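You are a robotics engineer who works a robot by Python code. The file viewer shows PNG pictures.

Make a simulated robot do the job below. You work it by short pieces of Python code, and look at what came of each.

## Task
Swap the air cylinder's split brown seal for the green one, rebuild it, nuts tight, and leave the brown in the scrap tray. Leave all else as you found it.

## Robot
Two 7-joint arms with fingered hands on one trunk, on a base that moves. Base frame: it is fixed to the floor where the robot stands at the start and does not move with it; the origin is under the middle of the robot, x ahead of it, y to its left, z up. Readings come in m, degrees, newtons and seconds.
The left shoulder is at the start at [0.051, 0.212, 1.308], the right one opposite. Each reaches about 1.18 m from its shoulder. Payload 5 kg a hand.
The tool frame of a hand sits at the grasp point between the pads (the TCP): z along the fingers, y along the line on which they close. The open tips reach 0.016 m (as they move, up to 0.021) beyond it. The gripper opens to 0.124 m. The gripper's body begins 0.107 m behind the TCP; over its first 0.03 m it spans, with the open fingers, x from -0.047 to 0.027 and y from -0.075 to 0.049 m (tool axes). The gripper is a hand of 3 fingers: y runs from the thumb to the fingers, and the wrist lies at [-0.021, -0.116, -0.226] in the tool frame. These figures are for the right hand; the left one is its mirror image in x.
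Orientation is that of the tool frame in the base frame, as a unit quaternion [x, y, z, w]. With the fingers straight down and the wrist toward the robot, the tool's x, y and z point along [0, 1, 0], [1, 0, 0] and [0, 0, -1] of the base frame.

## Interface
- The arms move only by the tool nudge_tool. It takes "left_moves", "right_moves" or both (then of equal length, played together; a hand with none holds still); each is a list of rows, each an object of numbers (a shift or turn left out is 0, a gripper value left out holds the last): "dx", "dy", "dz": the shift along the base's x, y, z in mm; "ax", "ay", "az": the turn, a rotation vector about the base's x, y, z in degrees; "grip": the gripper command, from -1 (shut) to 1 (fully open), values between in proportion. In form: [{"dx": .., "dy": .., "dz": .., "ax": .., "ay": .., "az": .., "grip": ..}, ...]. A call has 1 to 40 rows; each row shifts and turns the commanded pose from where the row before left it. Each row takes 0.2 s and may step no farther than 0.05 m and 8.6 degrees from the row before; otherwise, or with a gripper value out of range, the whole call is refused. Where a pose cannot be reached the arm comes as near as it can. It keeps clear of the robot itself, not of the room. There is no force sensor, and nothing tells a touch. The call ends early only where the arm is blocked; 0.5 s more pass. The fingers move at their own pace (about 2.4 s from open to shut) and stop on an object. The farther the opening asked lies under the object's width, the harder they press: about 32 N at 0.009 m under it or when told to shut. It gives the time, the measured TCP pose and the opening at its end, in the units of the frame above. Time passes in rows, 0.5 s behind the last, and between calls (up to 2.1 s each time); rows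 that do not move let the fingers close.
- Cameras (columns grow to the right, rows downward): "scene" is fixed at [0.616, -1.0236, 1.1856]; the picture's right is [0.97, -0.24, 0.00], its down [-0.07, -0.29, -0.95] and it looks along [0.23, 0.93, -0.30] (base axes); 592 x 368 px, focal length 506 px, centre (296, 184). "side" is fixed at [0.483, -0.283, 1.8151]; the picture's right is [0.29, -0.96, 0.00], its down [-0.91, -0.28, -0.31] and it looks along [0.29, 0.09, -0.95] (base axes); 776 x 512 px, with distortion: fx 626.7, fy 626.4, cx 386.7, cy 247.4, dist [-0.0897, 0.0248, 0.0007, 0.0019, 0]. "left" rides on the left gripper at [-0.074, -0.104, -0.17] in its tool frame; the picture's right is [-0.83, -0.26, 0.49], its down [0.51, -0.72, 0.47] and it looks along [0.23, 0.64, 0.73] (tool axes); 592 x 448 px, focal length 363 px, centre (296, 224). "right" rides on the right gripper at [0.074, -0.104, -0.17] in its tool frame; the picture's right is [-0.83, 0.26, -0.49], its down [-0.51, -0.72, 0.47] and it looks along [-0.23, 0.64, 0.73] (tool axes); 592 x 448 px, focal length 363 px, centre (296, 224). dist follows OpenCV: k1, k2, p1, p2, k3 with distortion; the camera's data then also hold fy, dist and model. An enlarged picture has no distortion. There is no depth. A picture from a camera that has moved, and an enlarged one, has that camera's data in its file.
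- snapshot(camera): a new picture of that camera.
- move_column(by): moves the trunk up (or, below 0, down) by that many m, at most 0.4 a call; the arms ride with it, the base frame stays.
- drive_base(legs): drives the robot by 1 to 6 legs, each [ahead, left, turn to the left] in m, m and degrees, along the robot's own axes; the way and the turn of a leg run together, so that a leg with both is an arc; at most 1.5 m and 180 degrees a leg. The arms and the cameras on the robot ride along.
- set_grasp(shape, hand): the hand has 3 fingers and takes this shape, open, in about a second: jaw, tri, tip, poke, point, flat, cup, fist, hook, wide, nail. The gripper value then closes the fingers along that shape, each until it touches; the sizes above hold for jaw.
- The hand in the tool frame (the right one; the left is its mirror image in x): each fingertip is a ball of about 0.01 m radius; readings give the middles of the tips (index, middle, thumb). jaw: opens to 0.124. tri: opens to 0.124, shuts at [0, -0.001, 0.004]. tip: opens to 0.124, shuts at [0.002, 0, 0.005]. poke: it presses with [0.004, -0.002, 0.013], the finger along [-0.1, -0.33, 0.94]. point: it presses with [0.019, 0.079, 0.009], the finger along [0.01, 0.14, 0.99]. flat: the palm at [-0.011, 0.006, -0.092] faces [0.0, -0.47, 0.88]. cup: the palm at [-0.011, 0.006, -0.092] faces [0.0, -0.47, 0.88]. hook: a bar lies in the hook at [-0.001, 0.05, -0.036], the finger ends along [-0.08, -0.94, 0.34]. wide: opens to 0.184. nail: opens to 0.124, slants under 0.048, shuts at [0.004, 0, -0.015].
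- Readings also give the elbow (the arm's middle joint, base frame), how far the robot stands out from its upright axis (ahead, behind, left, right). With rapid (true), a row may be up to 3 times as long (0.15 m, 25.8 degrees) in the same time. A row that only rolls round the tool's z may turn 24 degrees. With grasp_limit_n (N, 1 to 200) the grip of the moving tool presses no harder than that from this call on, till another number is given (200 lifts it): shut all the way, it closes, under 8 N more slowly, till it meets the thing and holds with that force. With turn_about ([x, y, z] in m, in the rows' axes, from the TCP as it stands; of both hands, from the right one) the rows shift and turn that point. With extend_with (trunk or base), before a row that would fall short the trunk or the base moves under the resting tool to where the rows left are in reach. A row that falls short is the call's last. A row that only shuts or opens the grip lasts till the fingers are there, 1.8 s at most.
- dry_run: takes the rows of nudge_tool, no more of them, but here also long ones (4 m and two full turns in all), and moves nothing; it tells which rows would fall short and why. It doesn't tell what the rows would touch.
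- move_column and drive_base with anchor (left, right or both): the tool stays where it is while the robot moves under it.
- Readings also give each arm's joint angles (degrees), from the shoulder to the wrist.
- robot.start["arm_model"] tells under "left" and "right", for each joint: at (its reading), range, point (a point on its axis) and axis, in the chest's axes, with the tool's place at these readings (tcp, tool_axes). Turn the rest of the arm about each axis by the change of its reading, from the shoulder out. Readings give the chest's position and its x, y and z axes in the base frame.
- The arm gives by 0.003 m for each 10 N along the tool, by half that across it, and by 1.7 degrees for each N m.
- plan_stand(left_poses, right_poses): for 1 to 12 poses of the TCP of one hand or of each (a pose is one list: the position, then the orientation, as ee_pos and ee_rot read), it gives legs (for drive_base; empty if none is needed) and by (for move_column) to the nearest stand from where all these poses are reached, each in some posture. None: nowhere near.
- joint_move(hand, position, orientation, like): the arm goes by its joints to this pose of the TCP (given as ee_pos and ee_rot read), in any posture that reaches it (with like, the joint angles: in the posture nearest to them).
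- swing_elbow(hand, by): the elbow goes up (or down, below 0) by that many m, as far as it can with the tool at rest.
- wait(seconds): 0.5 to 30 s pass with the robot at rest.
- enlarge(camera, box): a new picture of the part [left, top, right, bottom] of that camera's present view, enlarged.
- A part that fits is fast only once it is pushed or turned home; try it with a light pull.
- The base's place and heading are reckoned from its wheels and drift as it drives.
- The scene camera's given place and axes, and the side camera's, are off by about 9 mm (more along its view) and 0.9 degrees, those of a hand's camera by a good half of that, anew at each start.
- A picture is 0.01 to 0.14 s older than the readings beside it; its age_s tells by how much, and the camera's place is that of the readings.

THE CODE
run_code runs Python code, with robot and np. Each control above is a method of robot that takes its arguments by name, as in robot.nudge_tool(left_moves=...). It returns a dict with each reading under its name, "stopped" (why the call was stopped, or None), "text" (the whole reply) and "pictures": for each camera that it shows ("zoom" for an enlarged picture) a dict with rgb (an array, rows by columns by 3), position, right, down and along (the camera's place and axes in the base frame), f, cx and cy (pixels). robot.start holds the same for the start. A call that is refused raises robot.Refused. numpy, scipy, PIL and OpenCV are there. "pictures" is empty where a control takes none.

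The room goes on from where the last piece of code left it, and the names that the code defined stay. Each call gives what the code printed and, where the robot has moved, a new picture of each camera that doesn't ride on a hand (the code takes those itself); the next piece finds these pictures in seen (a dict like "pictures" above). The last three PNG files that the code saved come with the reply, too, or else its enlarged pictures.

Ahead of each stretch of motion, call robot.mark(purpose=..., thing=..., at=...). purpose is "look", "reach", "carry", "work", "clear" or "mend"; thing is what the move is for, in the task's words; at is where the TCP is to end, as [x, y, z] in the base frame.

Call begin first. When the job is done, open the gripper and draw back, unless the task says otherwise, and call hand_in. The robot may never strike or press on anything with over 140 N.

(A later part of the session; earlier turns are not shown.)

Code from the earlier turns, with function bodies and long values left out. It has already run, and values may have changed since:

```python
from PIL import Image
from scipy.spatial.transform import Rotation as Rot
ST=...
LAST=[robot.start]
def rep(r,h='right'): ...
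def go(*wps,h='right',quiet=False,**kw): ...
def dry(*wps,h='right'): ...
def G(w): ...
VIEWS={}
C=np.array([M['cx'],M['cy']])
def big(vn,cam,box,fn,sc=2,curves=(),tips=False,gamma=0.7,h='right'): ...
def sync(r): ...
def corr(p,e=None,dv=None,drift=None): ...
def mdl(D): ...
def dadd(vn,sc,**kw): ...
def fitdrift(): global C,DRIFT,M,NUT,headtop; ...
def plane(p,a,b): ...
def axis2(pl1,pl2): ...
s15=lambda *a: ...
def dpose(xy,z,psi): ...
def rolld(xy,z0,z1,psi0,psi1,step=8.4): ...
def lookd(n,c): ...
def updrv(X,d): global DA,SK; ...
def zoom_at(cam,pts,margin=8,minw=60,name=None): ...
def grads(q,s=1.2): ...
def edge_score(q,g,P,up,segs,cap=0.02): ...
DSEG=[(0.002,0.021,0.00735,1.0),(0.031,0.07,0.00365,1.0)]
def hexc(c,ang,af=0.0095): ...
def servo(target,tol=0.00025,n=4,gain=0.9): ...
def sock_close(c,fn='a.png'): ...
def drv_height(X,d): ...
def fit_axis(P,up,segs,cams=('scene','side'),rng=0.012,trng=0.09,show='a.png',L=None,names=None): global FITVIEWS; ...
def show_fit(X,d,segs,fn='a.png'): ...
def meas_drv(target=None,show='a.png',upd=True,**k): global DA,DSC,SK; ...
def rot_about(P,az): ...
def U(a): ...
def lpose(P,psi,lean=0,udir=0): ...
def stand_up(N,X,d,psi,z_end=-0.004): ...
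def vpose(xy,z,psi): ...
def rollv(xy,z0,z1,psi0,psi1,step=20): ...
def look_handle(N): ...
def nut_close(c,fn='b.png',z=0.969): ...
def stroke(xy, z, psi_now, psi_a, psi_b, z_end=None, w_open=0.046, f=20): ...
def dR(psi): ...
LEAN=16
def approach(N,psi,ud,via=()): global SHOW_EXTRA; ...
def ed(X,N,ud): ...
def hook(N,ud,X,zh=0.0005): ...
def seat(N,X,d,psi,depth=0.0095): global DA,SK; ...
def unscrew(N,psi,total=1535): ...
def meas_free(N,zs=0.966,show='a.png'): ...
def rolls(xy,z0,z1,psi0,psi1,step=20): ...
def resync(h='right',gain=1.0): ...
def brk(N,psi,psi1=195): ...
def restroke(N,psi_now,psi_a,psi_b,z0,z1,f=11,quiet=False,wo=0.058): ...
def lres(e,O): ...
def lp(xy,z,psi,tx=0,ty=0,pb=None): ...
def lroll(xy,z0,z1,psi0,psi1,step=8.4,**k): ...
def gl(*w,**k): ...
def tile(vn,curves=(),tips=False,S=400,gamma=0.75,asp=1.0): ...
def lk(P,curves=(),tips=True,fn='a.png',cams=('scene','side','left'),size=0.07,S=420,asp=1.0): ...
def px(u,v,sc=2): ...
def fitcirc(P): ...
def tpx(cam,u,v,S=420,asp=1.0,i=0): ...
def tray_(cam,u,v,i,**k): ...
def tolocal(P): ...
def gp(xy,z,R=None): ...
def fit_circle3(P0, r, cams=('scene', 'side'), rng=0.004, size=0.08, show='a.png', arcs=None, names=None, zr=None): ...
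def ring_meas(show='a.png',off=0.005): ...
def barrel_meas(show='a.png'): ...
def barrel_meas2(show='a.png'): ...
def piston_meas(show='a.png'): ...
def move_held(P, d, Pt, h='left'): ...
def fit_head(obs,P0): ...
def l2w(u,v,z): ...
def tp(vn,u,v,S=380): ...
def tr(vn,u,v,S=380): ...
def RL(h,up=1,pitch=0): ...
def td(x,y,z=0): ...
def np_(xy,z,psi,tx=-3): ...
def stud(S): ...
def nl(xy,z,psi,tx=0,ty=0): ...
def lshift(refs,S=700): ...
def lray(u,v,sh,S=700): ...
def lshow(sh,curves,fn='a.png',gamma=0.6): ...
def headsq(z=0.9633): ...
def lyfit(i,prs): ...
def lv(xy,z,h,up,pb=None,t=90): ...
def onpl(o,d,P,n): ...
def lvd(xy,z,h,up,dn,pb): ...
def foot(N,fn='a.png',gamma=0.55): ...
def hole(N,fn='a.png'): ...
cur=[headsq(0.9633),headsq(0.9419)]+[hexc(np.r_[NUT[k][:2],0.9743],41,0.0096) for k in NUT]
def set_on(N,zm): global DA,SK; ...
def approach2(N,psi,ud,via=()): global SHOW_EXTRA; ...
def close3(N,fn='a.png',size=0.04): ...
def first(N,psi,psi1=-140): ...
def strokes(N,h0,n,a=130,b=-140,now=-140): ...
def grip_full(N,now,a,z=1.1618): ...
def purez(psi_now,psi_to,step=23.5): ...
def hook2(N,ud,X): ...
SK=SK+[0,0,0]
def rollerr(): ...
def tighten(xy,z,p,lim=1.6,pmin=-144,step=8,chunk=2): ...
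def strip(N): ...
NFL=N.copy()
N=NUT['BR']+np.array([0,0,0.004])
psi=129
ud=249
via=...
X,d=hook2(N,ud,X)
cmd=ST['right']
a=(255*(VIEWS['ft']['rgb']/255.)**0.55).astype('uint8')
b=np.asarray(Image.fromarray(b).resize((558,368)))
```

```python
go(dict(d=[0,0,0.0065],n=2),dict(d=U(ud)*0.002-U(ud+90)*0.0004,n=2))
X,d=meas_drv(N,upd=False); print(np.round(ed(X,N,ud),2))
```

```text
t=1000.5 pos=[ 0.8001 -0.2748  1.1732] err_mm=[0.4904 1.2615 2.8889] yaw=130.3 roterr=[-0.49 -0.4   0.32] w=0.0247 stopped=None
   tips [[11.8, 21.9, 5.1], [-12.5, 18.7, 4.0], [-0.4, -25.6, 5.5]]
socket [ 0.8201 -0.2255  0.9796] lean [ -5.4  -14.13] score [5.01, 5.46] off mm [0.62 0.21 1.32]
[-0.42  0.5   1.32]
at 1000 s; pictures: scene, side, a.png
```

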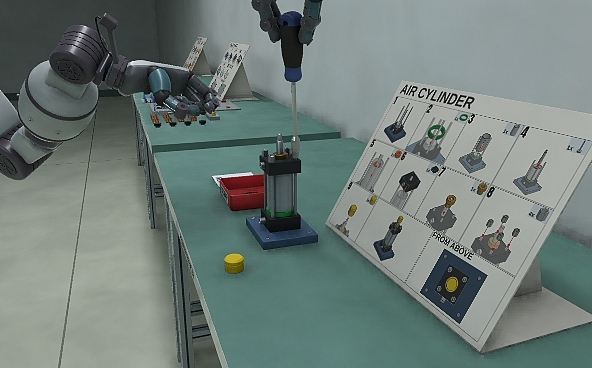

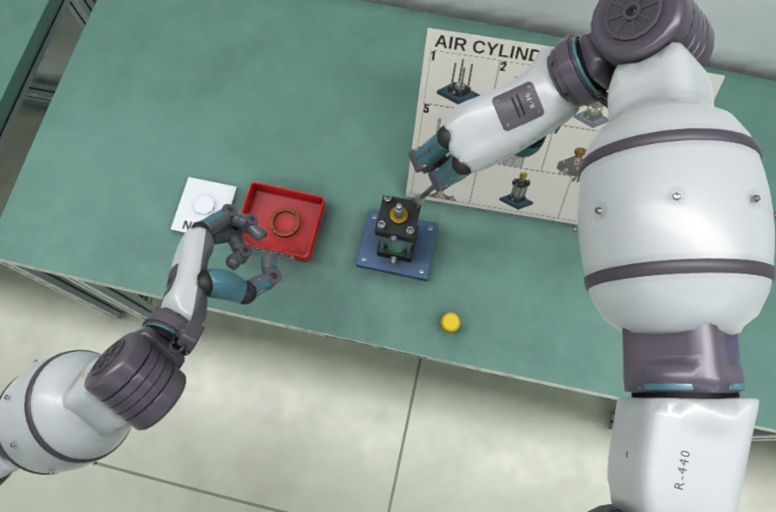

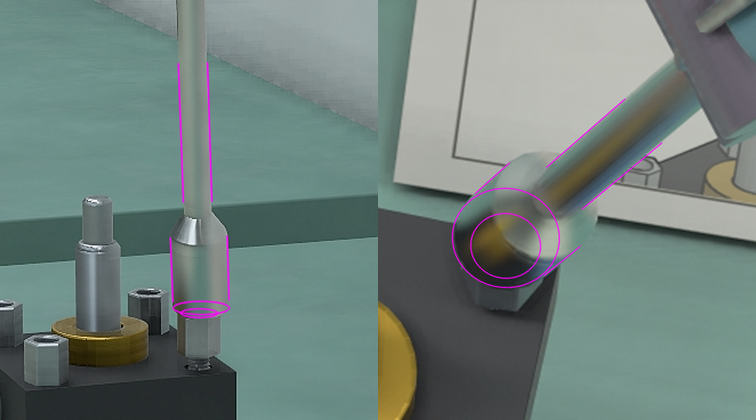

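```python
go(dict(d=[0,0,0.0033],n=2))
X,d=meas_drv(N,upd=False); print(np.round(ed(X,N,ud),2))
```

```text
t=1001.9 pos=[ 0.8009 -0.2752  1.1753] err_mm=[1.2904 0.8615 1.6889] yaw=130.3 roterr=[-0.52 -0.3   0.33] w=0.0244 stopped=None
   tips [[11.8, 21.9, 5.1], [-12.5, 18.7, 4.0], [-0.4, -25.6, 5.5]]
socket [ 0.8164 -0.2249  0.9812] lean [ -4.49 -14.27] score [5.07, 5.69] off mm [-3.15  0.83  2.91]
[ 0.35 -3.23  2.91]
at 1002 s; pictures: scene, side, a.png
```

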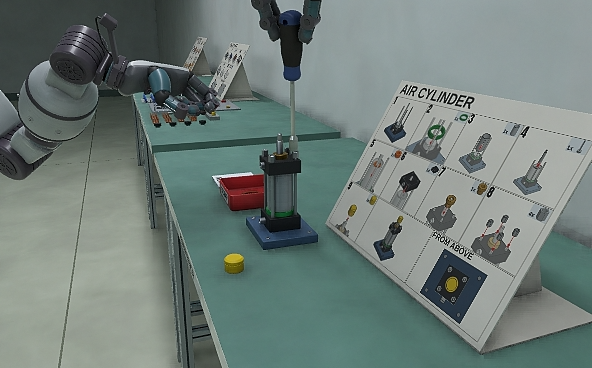

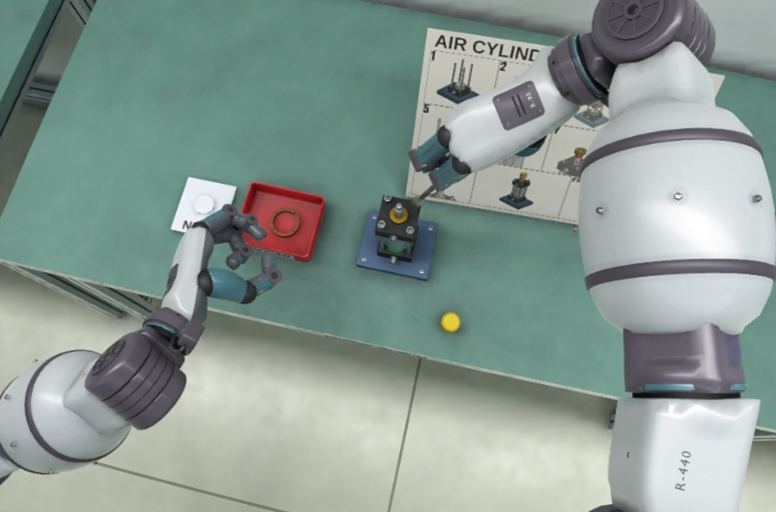

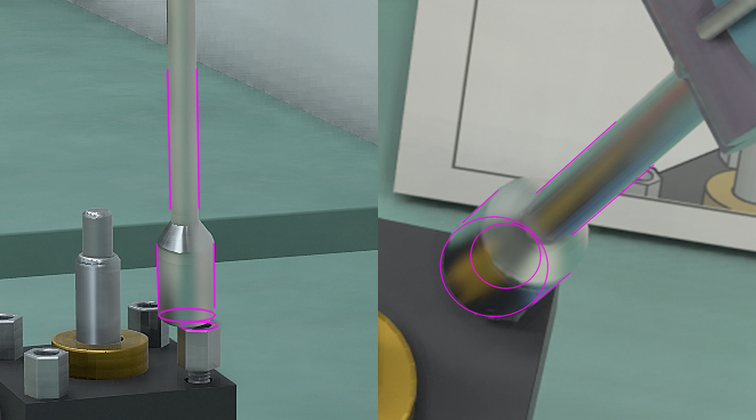

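```python
go(dict(d=U(ud)*0.0024+U(ud+90)*0.0034,n=2),dict(d=[0,0,-0.0032],n=2),quiet=True)
X,d=meas_drv(N,upd=False); print(np.round(ed(X,N,ud),2))
```

```text
socket [ 0.8195 -0.2288  0.978 ] lean [ -4.38 -14.33] score [4.98, 5.52] off mm [ 0.   -3.03 -0.32]
[ 2.83  1.09 -0.32]
at 1003 s; pictures: scene, side, a.png
```

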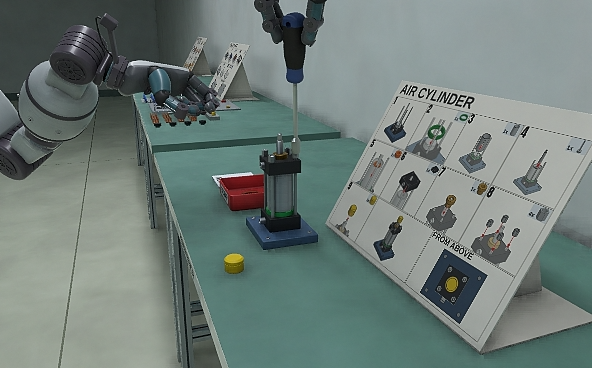

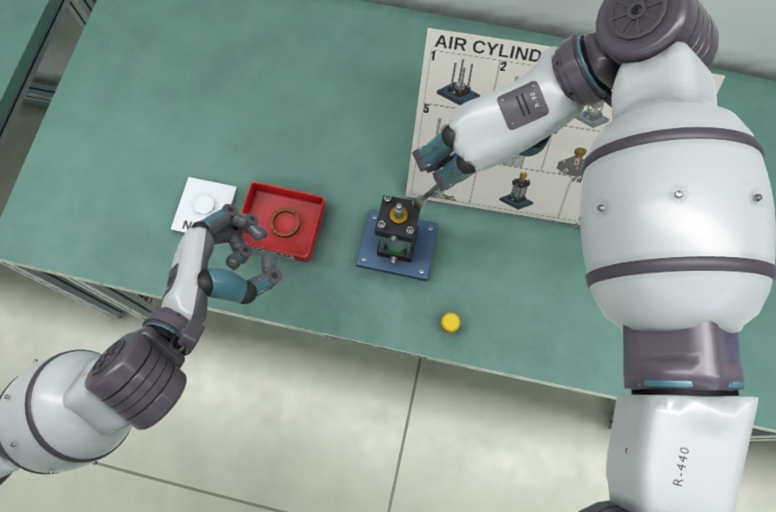

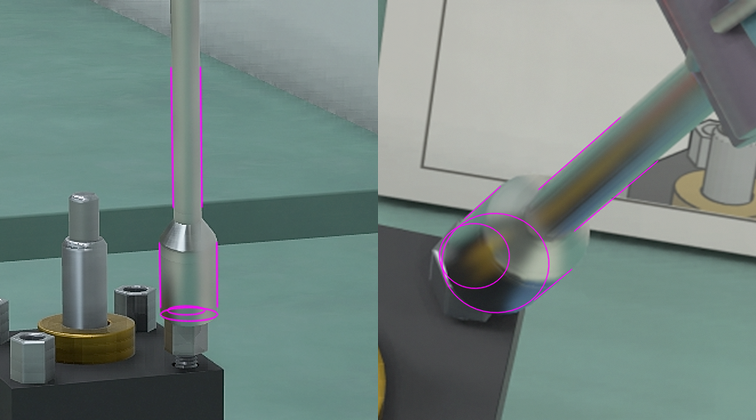

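```python
go(dict(d=-U(ud+90)*0.001+[0,0,0.0007]),dict(d=-U(ud)*0.0040,n=3))
X,d=meas_drv(N,upd=False); print(np.round(ed(X,N,ud),2))
```

```text
t=1004.1 pos=[ 0.8045 -0.2746  1.1694] err_mm=[ 2.0764  0.8278 -1.7111] yaw=130.3 roterr=[-0.52 -0.3   0.33] w=0.0244 stopped=None
   tips [[11.8, 21.9, 5.1], [-12.5, 18.7, 4.0], [-0.4, -25.6, 5.5]]
socket [ 0.8198 -0.2257  0.9781] lean [ -4.2  -14.04] score [4.94, 5.67] off mm [ 0.24  0.01 -0.22]
[-0.09  0.23 -0.22]
at 1004 s; pictures: scene, side, a.png
```

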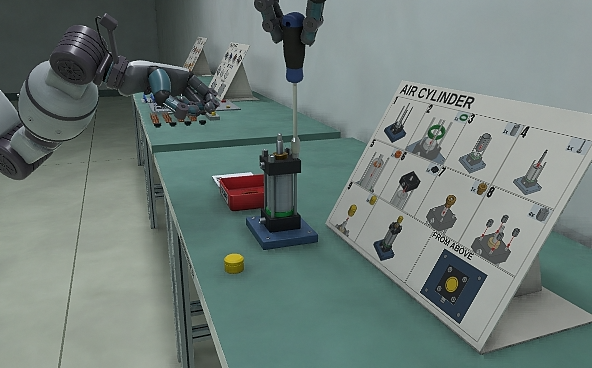

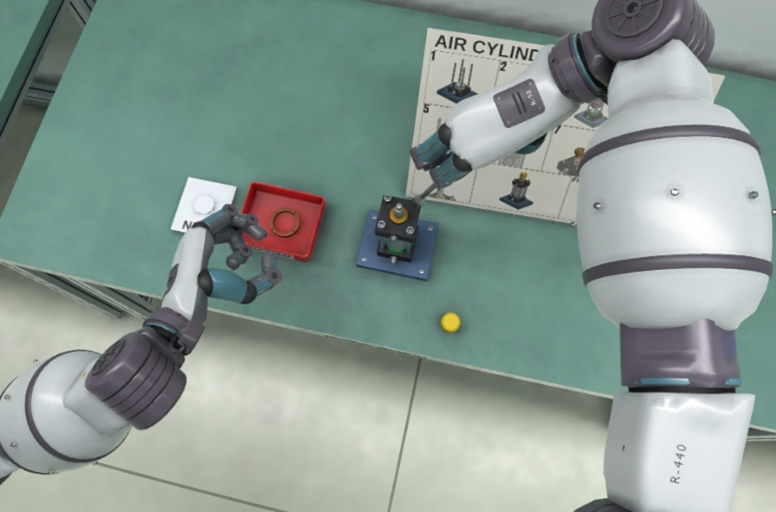

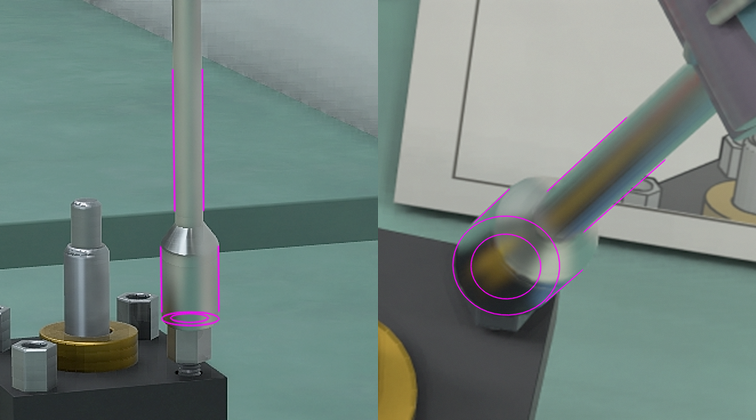

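```python
X,d,psi=seat(N,X,d,psi,depth=0.0085); print(psi); foot(N,'b.png')
xy=N[:2]+[-0.0005,0.0005]; z=ST['right']['p'][2]
dry(vpose(xy,z,psi-3),*rollv(xy,z,z,psi-3,psi-45,14),*rollv(xy,z,z,psi-45,-140,22))
```

```text
socket [ 0.8196 -0.2256  0.975 ] lean [ 0.19 -0.2 ] score [5.64, 5.32] off mm [ 0.03  0.17 -3.3 ]
socket [ 0.822  -0.2242  0.9785] lean [-1.05 -0.41] score [5.33, 5.7] off mm [2.43 1.57 0.2 ]
129
every row is in reach
right fingertips at the last pose, as now bent (base frame): [[0.815, -0.247, 1.167], [0.801, -0.226, 1.167], [0.841, -0.208, 1.168]]
at 1006 s; pictures: scene, side, a.png, b.png
```

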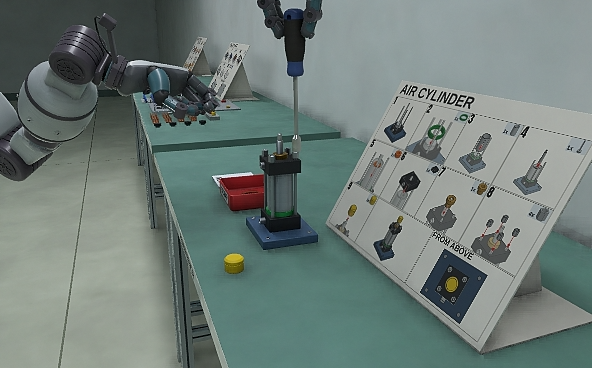

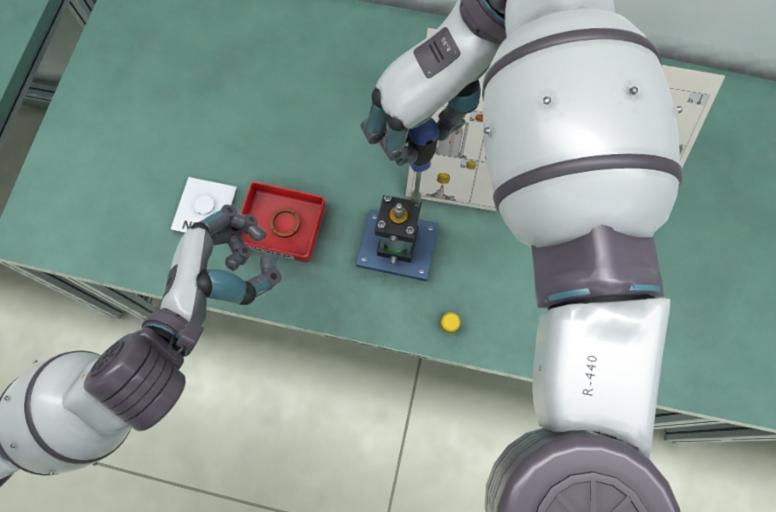

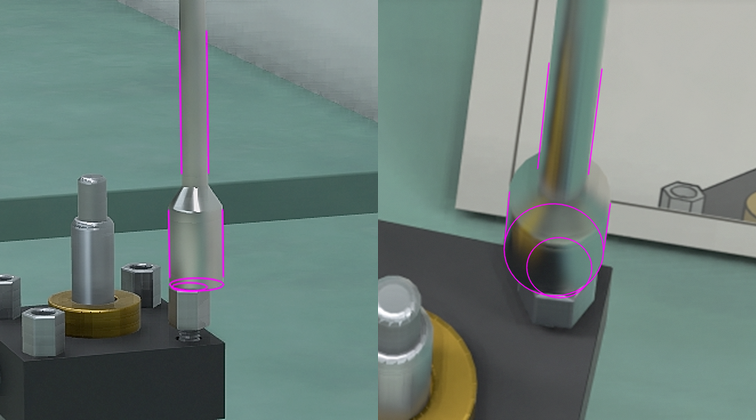

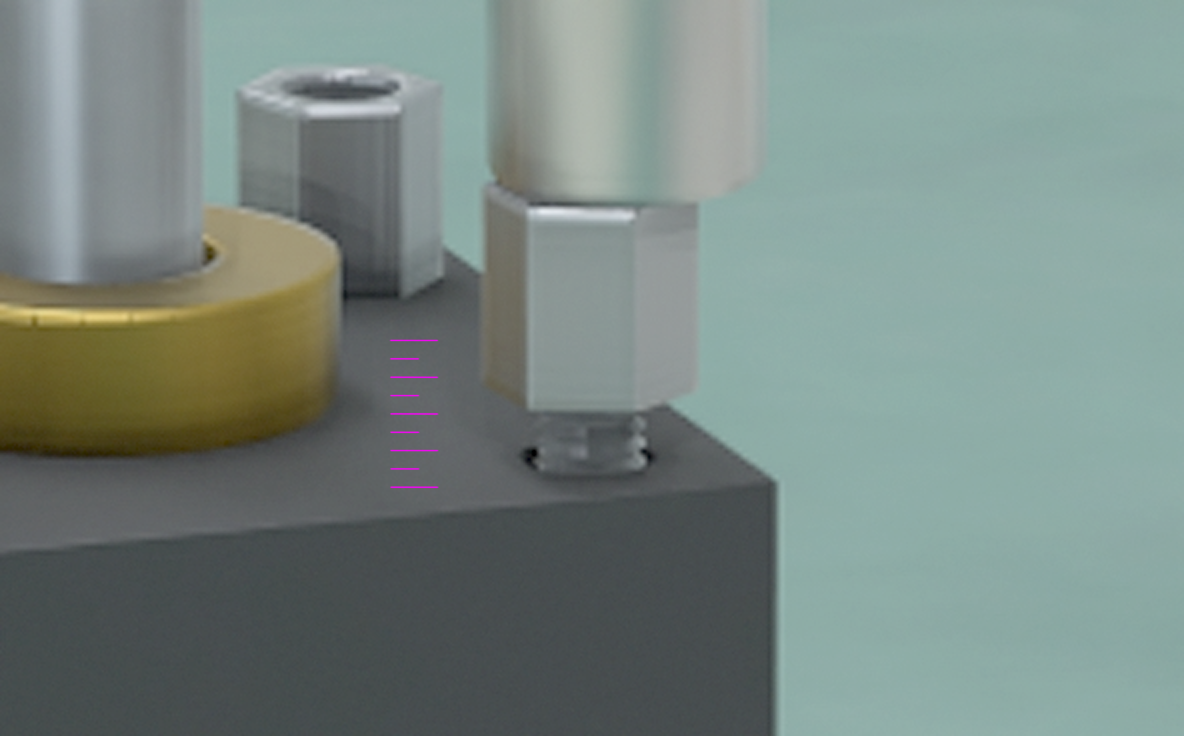

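```python
rep(LAST[0])
robot.mark(purpose='mend',thing='back-right nut',at=[0.80,-0.28,1.174])
r=LAST[0]; Rm=Rot.from_quat(r['right_ee_rot']); print('SK by measured pose',Rm.inv().apply(X-np.array(r['right_ee_pos']))*1000,'SK',SK*1000)
go(dict(d=[0,0,0.012],n=2),dict(**lpose(N+U(ud)*0.003+[0,0,0.0065],psi,LEAN,ud),w=8.4),dict(n=1))
X,d=meas_drv(N); print(np.round(ed(X,N,ud),2))
```

```text
t=1006.5 pos=[ 0.8168 -0.2248  1.1764] err_mm=[-0.0159  1.6399  6.5383] yaw=129.4 roterr=[-0.42 -0.48  0.4 ] w=0.0266 stopped=None
   tips [[12.4, 20.4, 3.6], [-12.1, 18.3, 3.6], [0.2, -24.9, 3.4]]
SK by measured pose [  1.5451   0.6105 197.9937] SK [  3.0888   0.0839 200.0859]
t=1008.0 pos=[ 0.7986 -0.2811  1.1779] err_mm=[ 2.6013 -0.4293  1.2399] yaw=130.3 roterr=[-0.58 -0.43  0.42] w=0.0242 stopped=None
   tips [[13.0, 20.9, 3.8], [-12.1, 18.3, 3.6], [0.6, -25.2, 3.7]]
socket [ 0.8161 -0.2286  0.9859] lean [ -4.86 -14.85] score [5.2, 5.57] off mm [-3.39 -2.91  7.58]
[ 3.93 -2.12  7.58]
at 1008 s; pictures: scene, side, a.png
```

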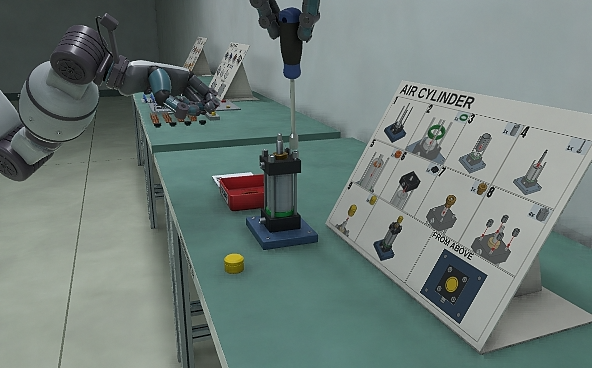

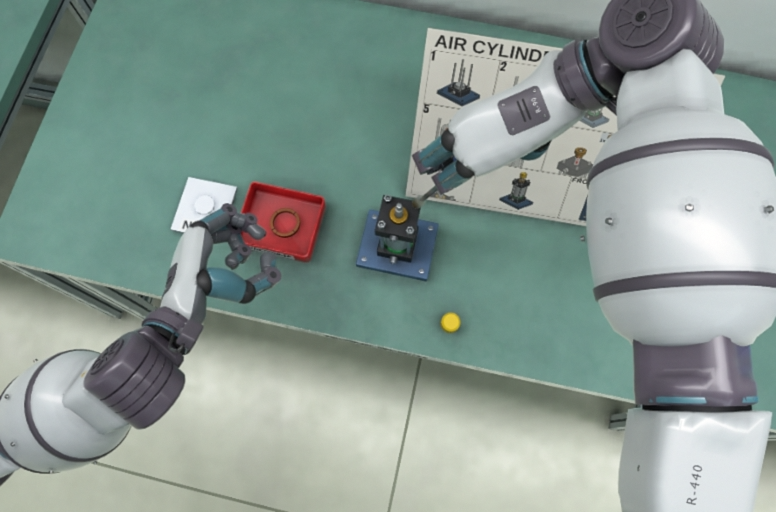

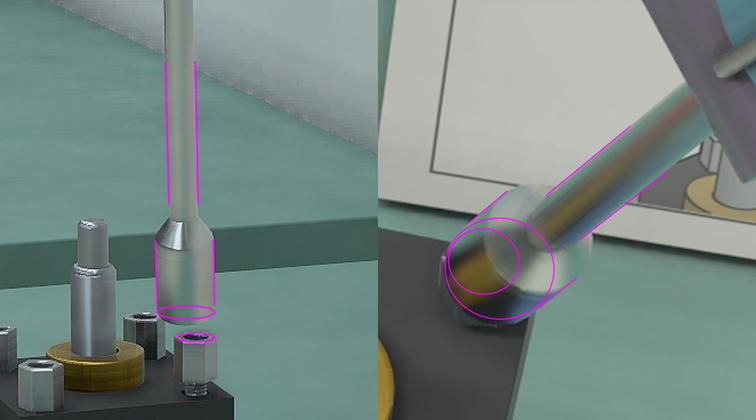

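```python
robot.mark(purpose='work',thing='back-right nut',at=[float(N[0]),float(N[1]),1.165])
e,dl,z=ed(X,N,ud)
go(dict(d=U(ud)*(2.6-e)/1000-U(ud+90)*dl/1000+[0,0,-0.003],n=2),dict(d=[0,0,-(z-3)/1000+0.0001],n=2),quiet=True)
X,d=meas_drv(N,upd=False); e,dl,z=ed(X,N,ud); print(np.round([e,dl,z],2)); rep(LAST[0])
```

```text
socket [ 0.8153 -0.2267  0.9794] lean [ -4.13 -15.71] score [4.88, 5.28] off mm [-4.23 -0.94  1.14]
[ 2.39 -3.61  1.14]
t=1009.2 pos=[ 0.8004 -0.2795  1.1715] err_mm=[1.9419 0.6859 2.3243] yaw=130.3 roterr=[-0.43 -0.5   0.42] w=0.0232 stopped=None
   tips [[13.0, 20.9, 3.8], [-12.1, 18.3, 3.6], [0.6, -25.2, 3.7]]
at 1009 s; pictures: scene, side, a.png
```

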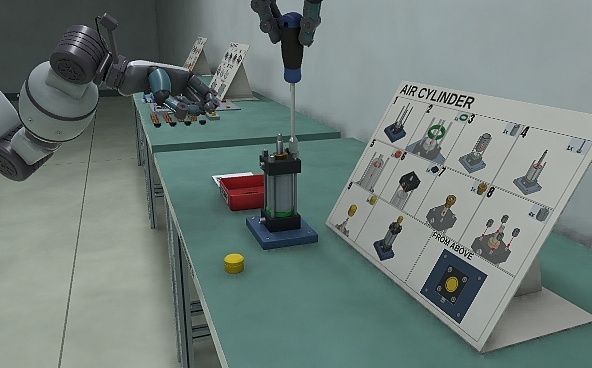

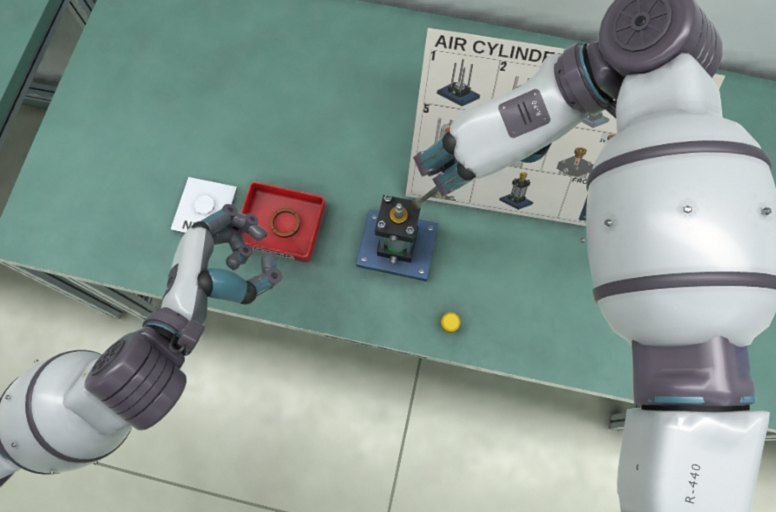

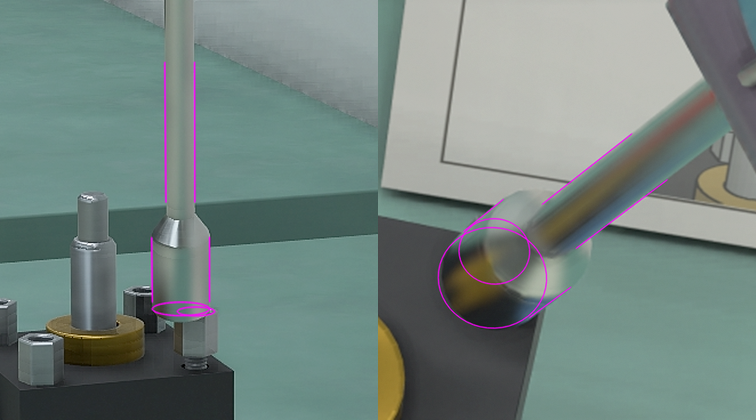

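```python
go(dict(d=[0,0,0.0028]),dict(d=U(ud+90)*0.0034+U(ud)*0.0004,n=2),dict(n=2),grasp_limit_n=15)
X,d=meas_drv(N,upd=False); e,dl,z=ed(X,N,ud); print(np.round([e,dl,z],2))
```

```text
t=1010.3 pos=[ 0.8042 -0.2812  1.1733] err_mm=[2.7111 0.5778 1.3243] yaw=130.3 roterr=[-0.47 -0.4   0.43] w=0.0241 stopped=None
   tips [[12.8, 20.4, 4.2], [-12.7, 19.6, 3.1], [0.6, -25.2, 3.7]]
socket [ 0.822  -0.2309  0.9809] lean [ -5.01 -14.5 ] score [5.04, 5.32] off mm [ 2.45 -5.12  2.63]
[3.9  4.12 2.63]
at 1010 s; pictures: scene, side, a.png
```

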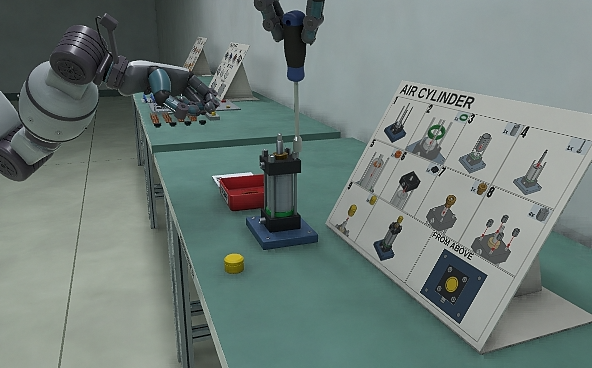

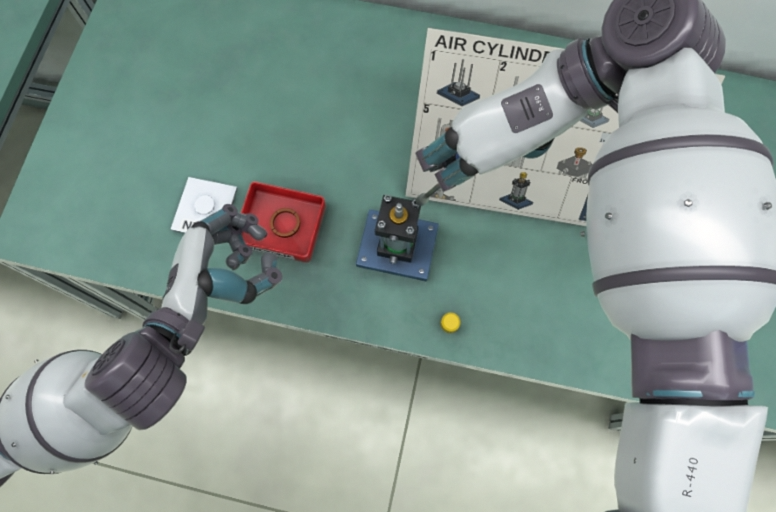

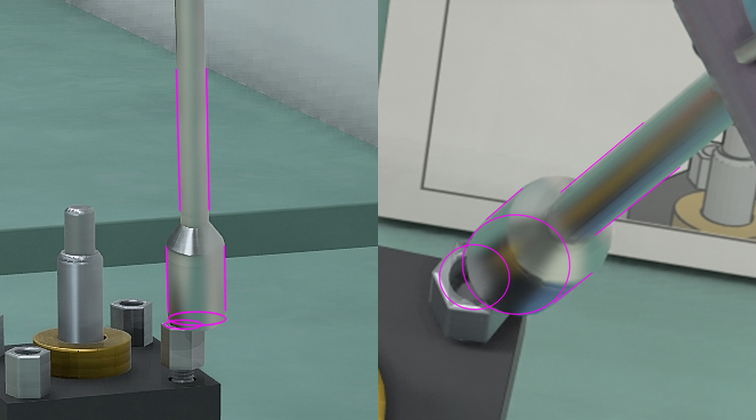

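```python
go(dict(d=-U(ud+90)*0.0043-U(ud)*0.001,n=3),quiet=True)
X,d=meas_drv(N,upd=False,show=None); e,dl,z=ed(X,N,ud); print(np.round([e,dl,z],2))
if abs(dl)<1.3 and 1.5<e<4.2:
    go(dict(d=-U(ud+90)*dl/1000+[0,0,-(z+0.6)/1000],n=3),quiet=True)
    X,d=meas_drv(N,upd=False,show=None); e,dl,z=ed(X,N,ud); print(np.round([e,dl,z],2))
rep(LAST[0]); show_fit(X,d,DSEG)
```

```text
socket [ 0.8182 -0.2287  0.9802] lean [ -4.99 -14.39] score [4.97, 5.47] off mm [-1.31 -2.96  1.92]
[ 3.23 -0.16  1.92]
socket [ 0.8184 -0.2287  0.9779] lean [ -5.12 -14.44] score [4.94, 5.34] off mm [-1.1  -2.95 -0.37]
[ 3.15  0.04 -0.37]
t=1012.1 pos=[ 0.7997 -0.2792  1.1701] err_mm=[1.7149 0.1616 0.6411] yaw=130.3 roterr=[-0.43 -0.5   0.42] w=0.0241 stopped=None
   tips [[12.8, 20.4, 4.2], [-12.7, 19.6, 3.1], [-0.2, -24.5, 5.0]]
at 1012 s; pictures: scene, side, a.png
```

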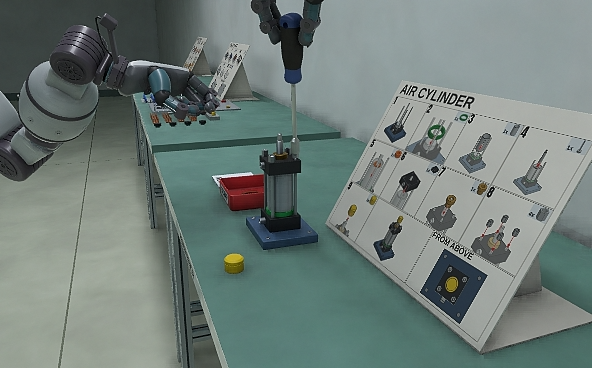

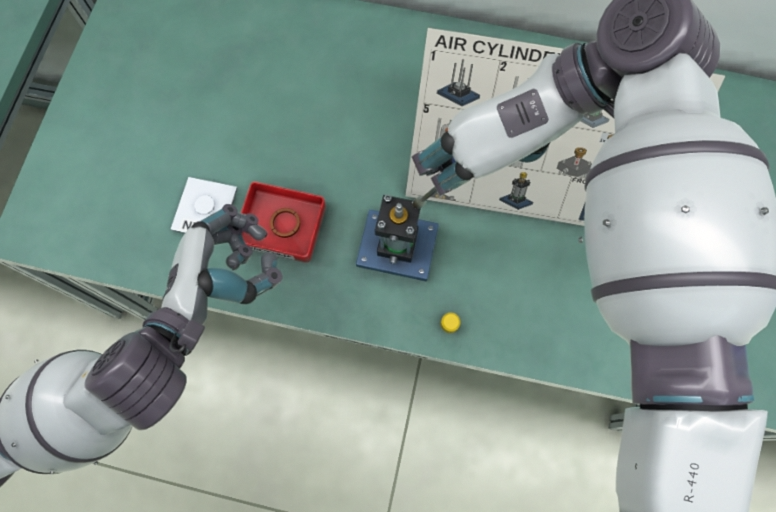

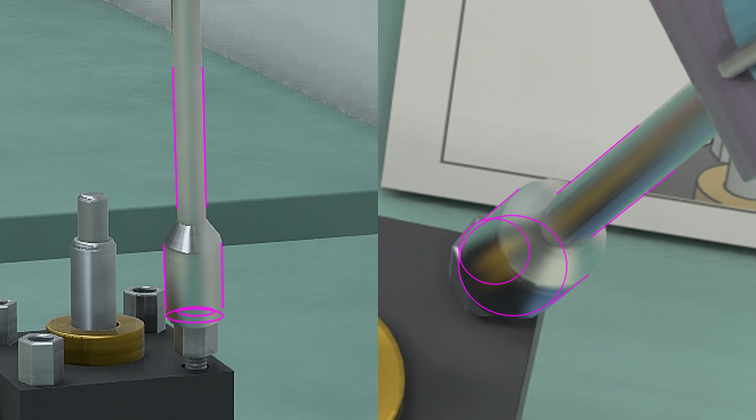

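```python
go(dict(d=-U(ud)*0.001+[0,0,0.0004]),dict(d=-U(ud)*0.0028,n=2),quiet=True)
X,d=meas_drv(N,upd=False,show=None); e,dl,z=ed(X,N,ud); print(np.round([e,dl,z],2))
if e<0.7 and abs(dl)<0.8 and z<0.4:
    go(dict(d=[0,0,-0.0025],n=2),quiet=True)
    X,d=meas_drv(N,upd=False,show=None); e,dl,z=ed(X,N,ud); print(np.round([e,dl,z],2))
rep(LAST[0]); show_fit(X,d,DSEG); foot(N,'b.png')
```

```text
socket [ 0.8193 -0.226   0.978 ] lean [ -4.86 -14.34] score [4.95, 5.66] off mm [-0.2  -0.28 -0.25]
[ 0.34 -0.09 -0.25]
socket [ 0.8196 -0.2256  0.9762] lean [ -4.96 -14.28] score [5.02, 5.64] off mm [ 0.04  0.15 -2.09]
[-0.15 -0.01 -2.09]
t=1013.7 pos=[ 0.8023 -0.2756  1.1689] err_mm=[2.9531 0.214  1.5411] yaw=130.3 roterr=[-0.43 -0.5   0.42] w=0.0241 stopped=None
   tips [[12.8, 20.4, 4.2], [-12.7, 19.6, 3.1], [-0.2, -24.5, 5.0]]
at 1014 s; pictures: scene, side, a.png, b.png
```

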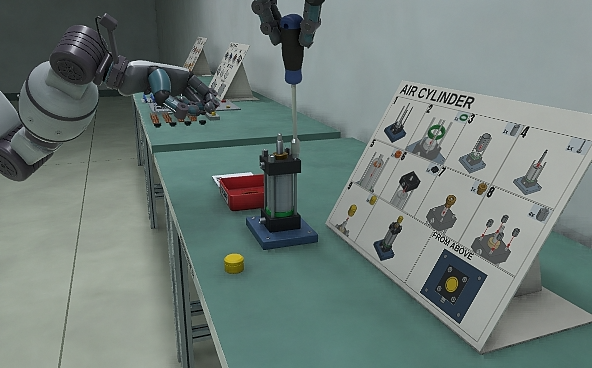

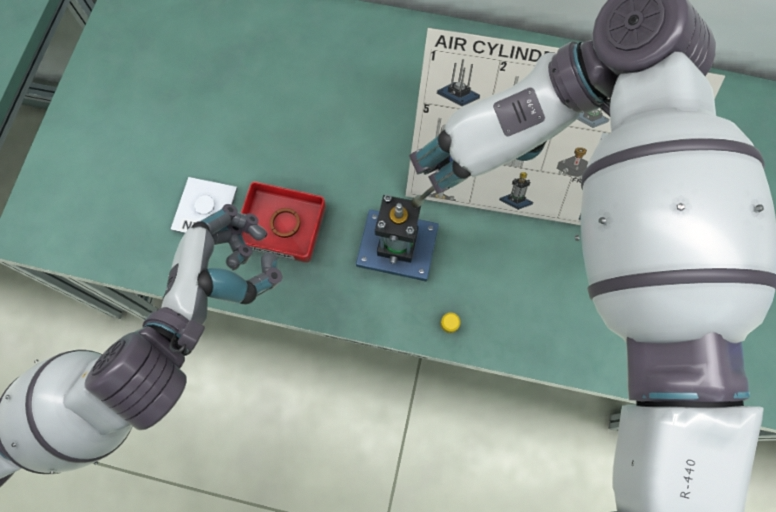

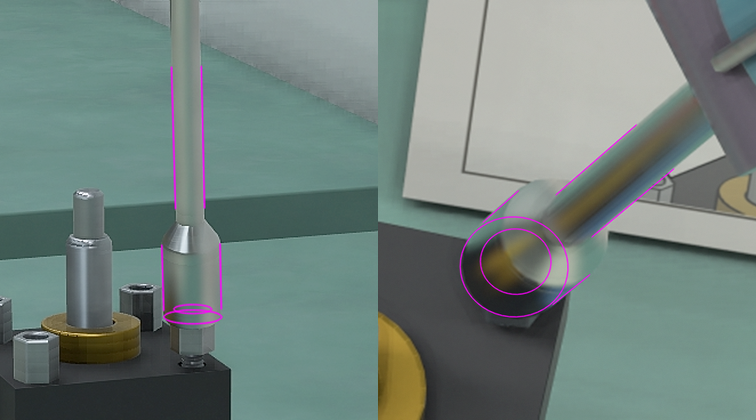

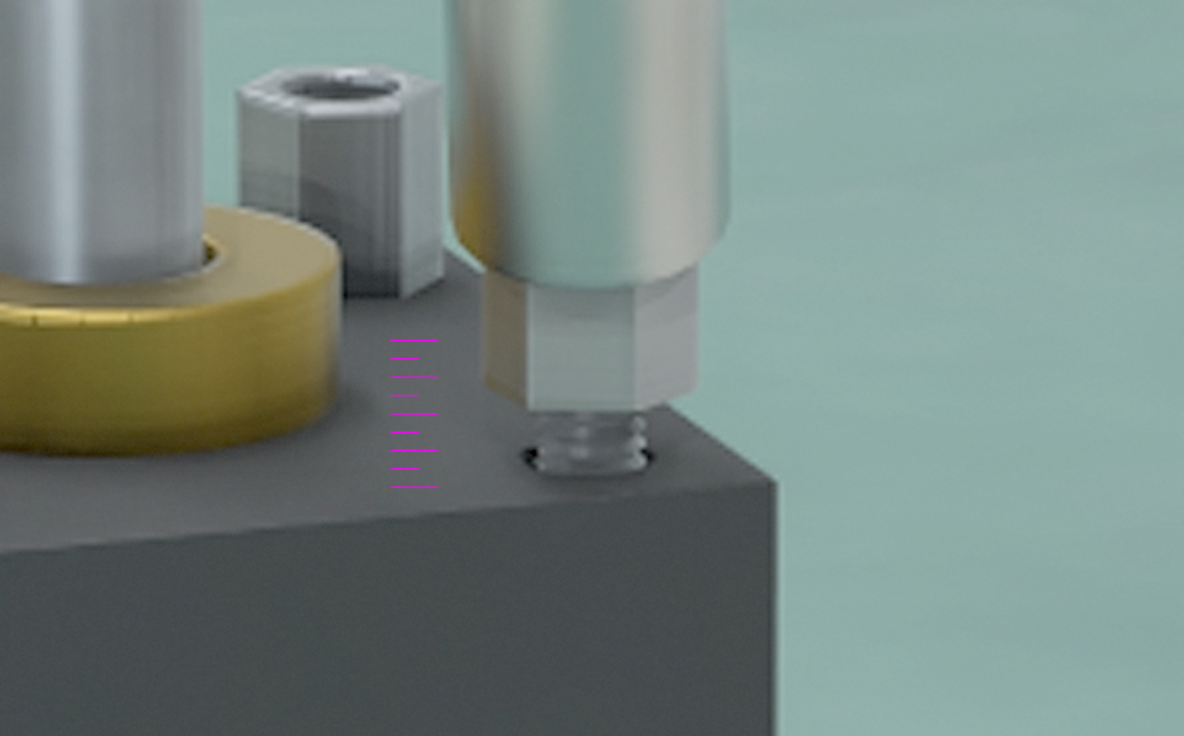

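```python
cmd=ST['right']; SK=cmd['R'].inv().apply(X-cmd['p']); DA=cmd['R'].inv().apply(-d)
w=stand_up(N,X,d,psi,-0.0075); w[0]=dict(d=[0,0,-0.0012])
go(*w)
X,d=meas_drv(N,upd=False); foot(N,'b.png')
```

```text
t=1015.4 pos=[ 0.8201 -0.2254  1.1697] err_mm=[3.5723 0.9528 0.2558] yaw=129.3 roterr=[-0.42 -0.45  0.29] w=0.0243 stopped=None
   tips [[12.8, 20.4, 4.2], [-12.7, 19.6, 3.1], [-0.2, -24.5, 5.0]]
socket [ 0.8197 -0.2254  0.971 ] lean [-0.16  0.32] score [5.86, 5.67] off mm [ 0.14  0.32 -7.3 ]
at 1015 s; pictures: scene, side, a.png, b.png
```

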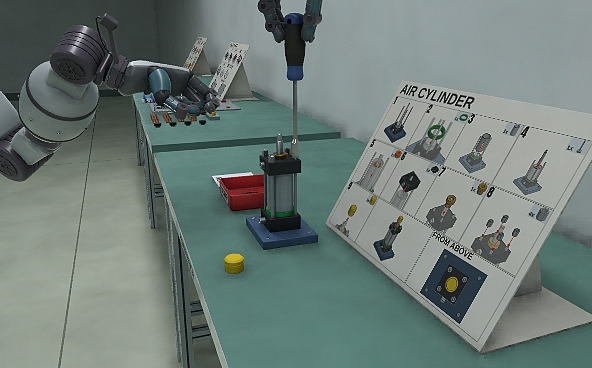

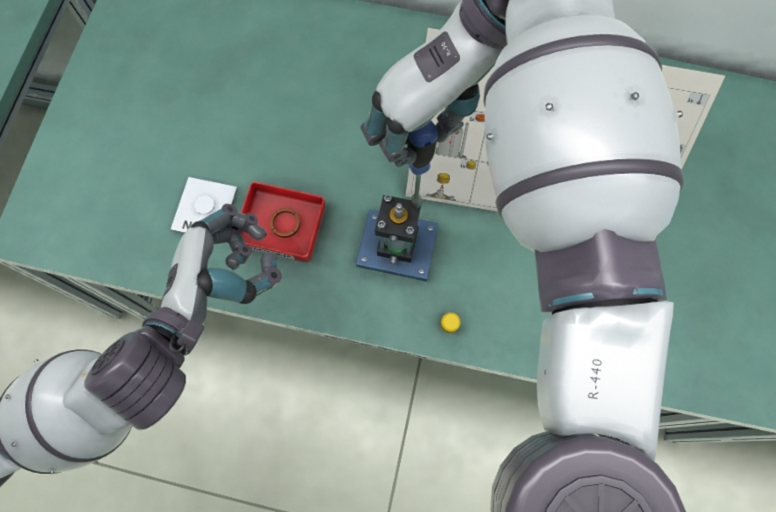

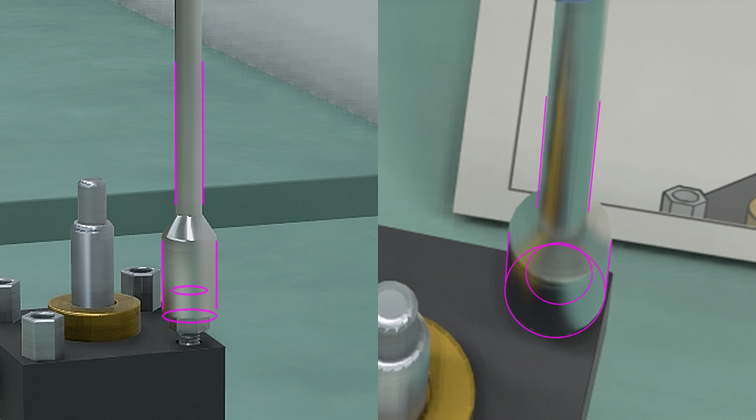

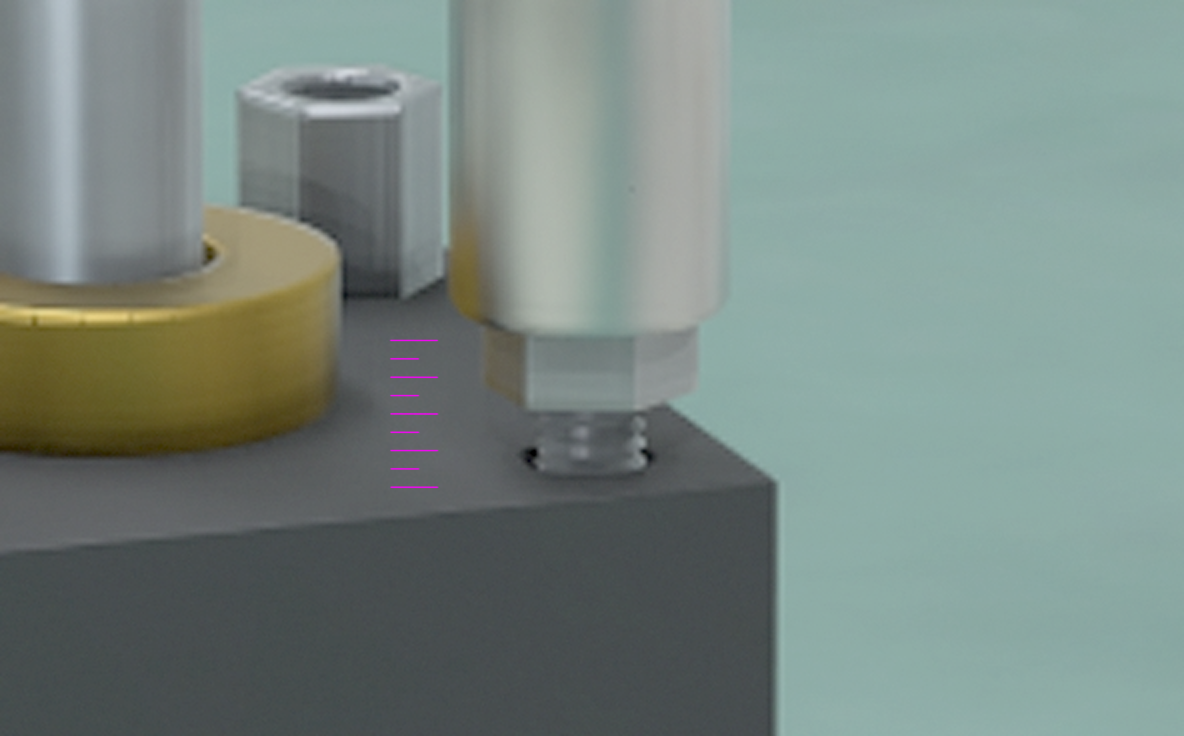

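```python
resync(gain=0.7)
first(N,psi); foot(N,'b.png')
```

```text
t=1019.0 pos=[ 0.8196 -0.2247  1.1691] err_mm=[-0.7688 -0.2044 -0.5233] yaw=-139.4 roterr=[ 0.16 -0.2   0.56] w=0.0261 stopped=None
   tips [[12.8, 20.4, 4.2], [-11.7, 18.1, 4.0], [-0.2, -24.5, 5.0]]
at 1019 s; pictures: scene, side, b.png
```

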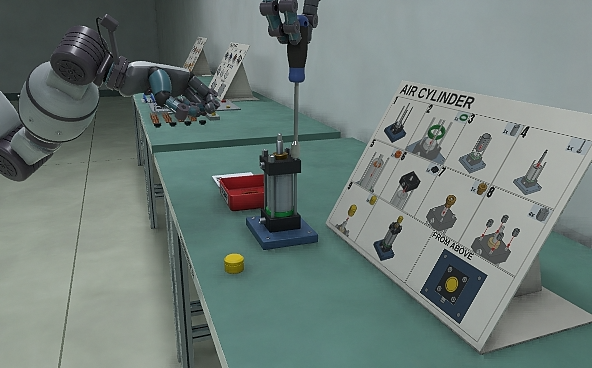

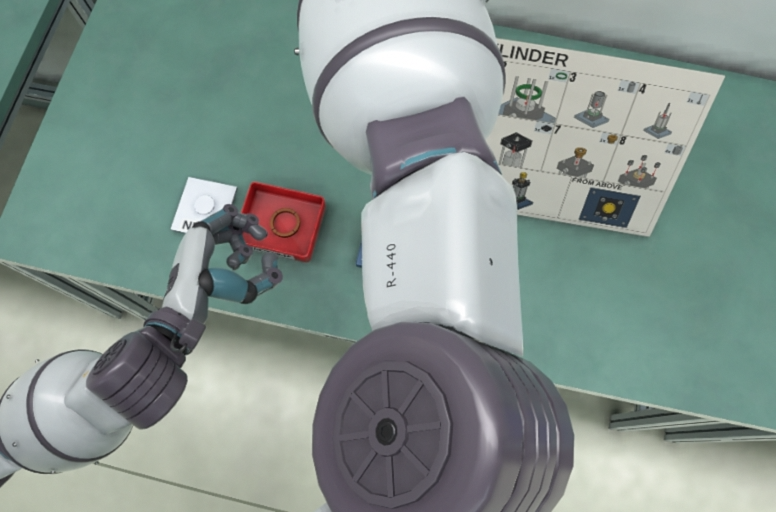

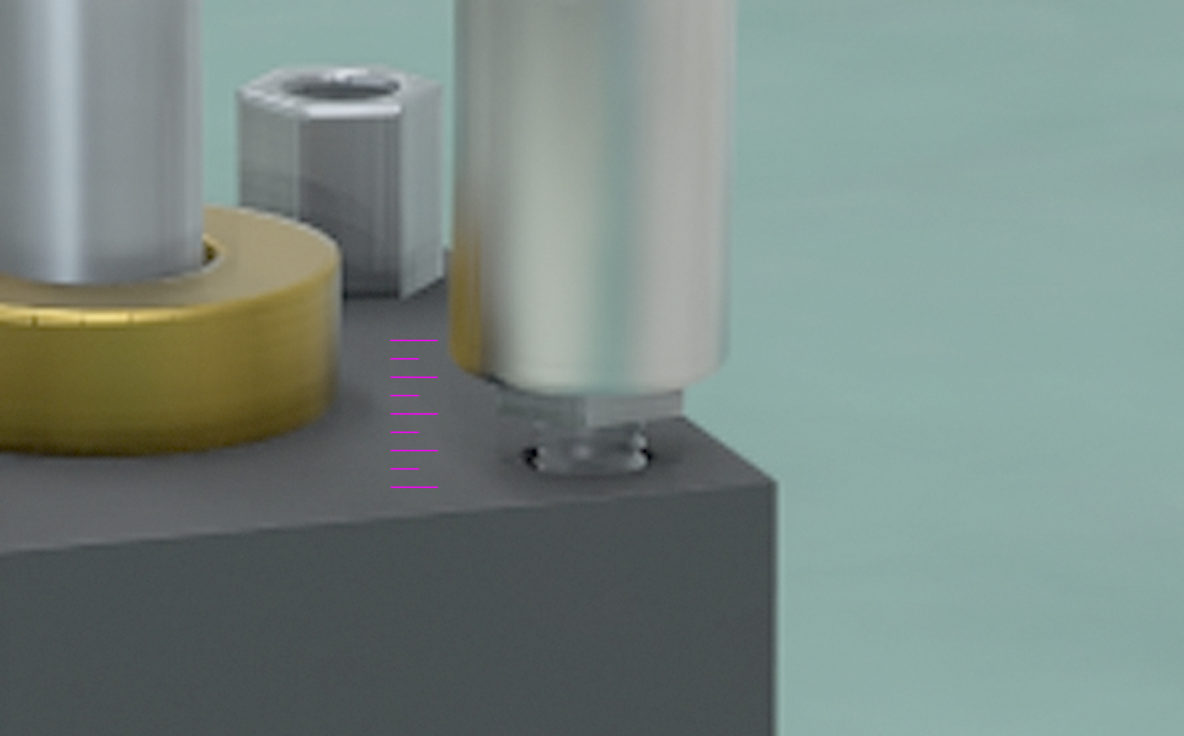

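```python
go(dict(d=[0,0,-0.002]),quiet=True)
h0=strokes(N,0.0032,4); big('h1','scene',[250,140,312,179],'b.png',sc=2,curves=cur[:2],gamma=0.6); hole(N,'c.png')
```

```text
t=1028.8 pos=[ 0.8211 -0.224   1.1677] err_mm=[0.7312 0.4956 3.3   ] yaw=-139.4 roterr=[ 0.11 -0.3   0.56] w=0.0246 stopped=None
   tips [[12.2, 21.2, 4.6], [-11.9, 21.4, 4.7], [-0.1, -22.3, 2.6]]
t=1037.8 pos=[ 0.821 -0.225  1.163] err_mm=[ 0.6312 -0.5044 -0.65  ] yaw=-139.7 roterr=[ 0.11 -0.3   0.31] w=0.0274 stopped=None
   tips [[12.2, 21.2, 4.6], [-11.9, 21.4, 4.7], [-0.4, -25.0, 3.6]]
t=1046.8 pos=[ 0.8203 -0.2243  1.1615] err_mm=[-0.0688  0.1956 -1.4   ] yaw=-139.3 roterr=[ 0.01 -0.51  0.71] w=0.0224 stopped=None
   tips [[14.0, 18.1, 5.6], [-12.7, 18.2, 4.9], [-1.2, -23.8, 2.5]]
t=1056.1 pos=[ 0.8219 -0.2254  1.1618] err_mm=[ 1.5312 -0.9044 -0.35  ] yaw=-139.3 roterr=[ 0.42 -0.19  0.71] w=0.0252 stopped=None
   tips [[13.4, 20.3, 4.1], [-13.3, 20.1, 3.9], [-0.1, -21.1, 2.7]]
at 1056 s; pictures: scene, side, a.png, b.png, c.png
```

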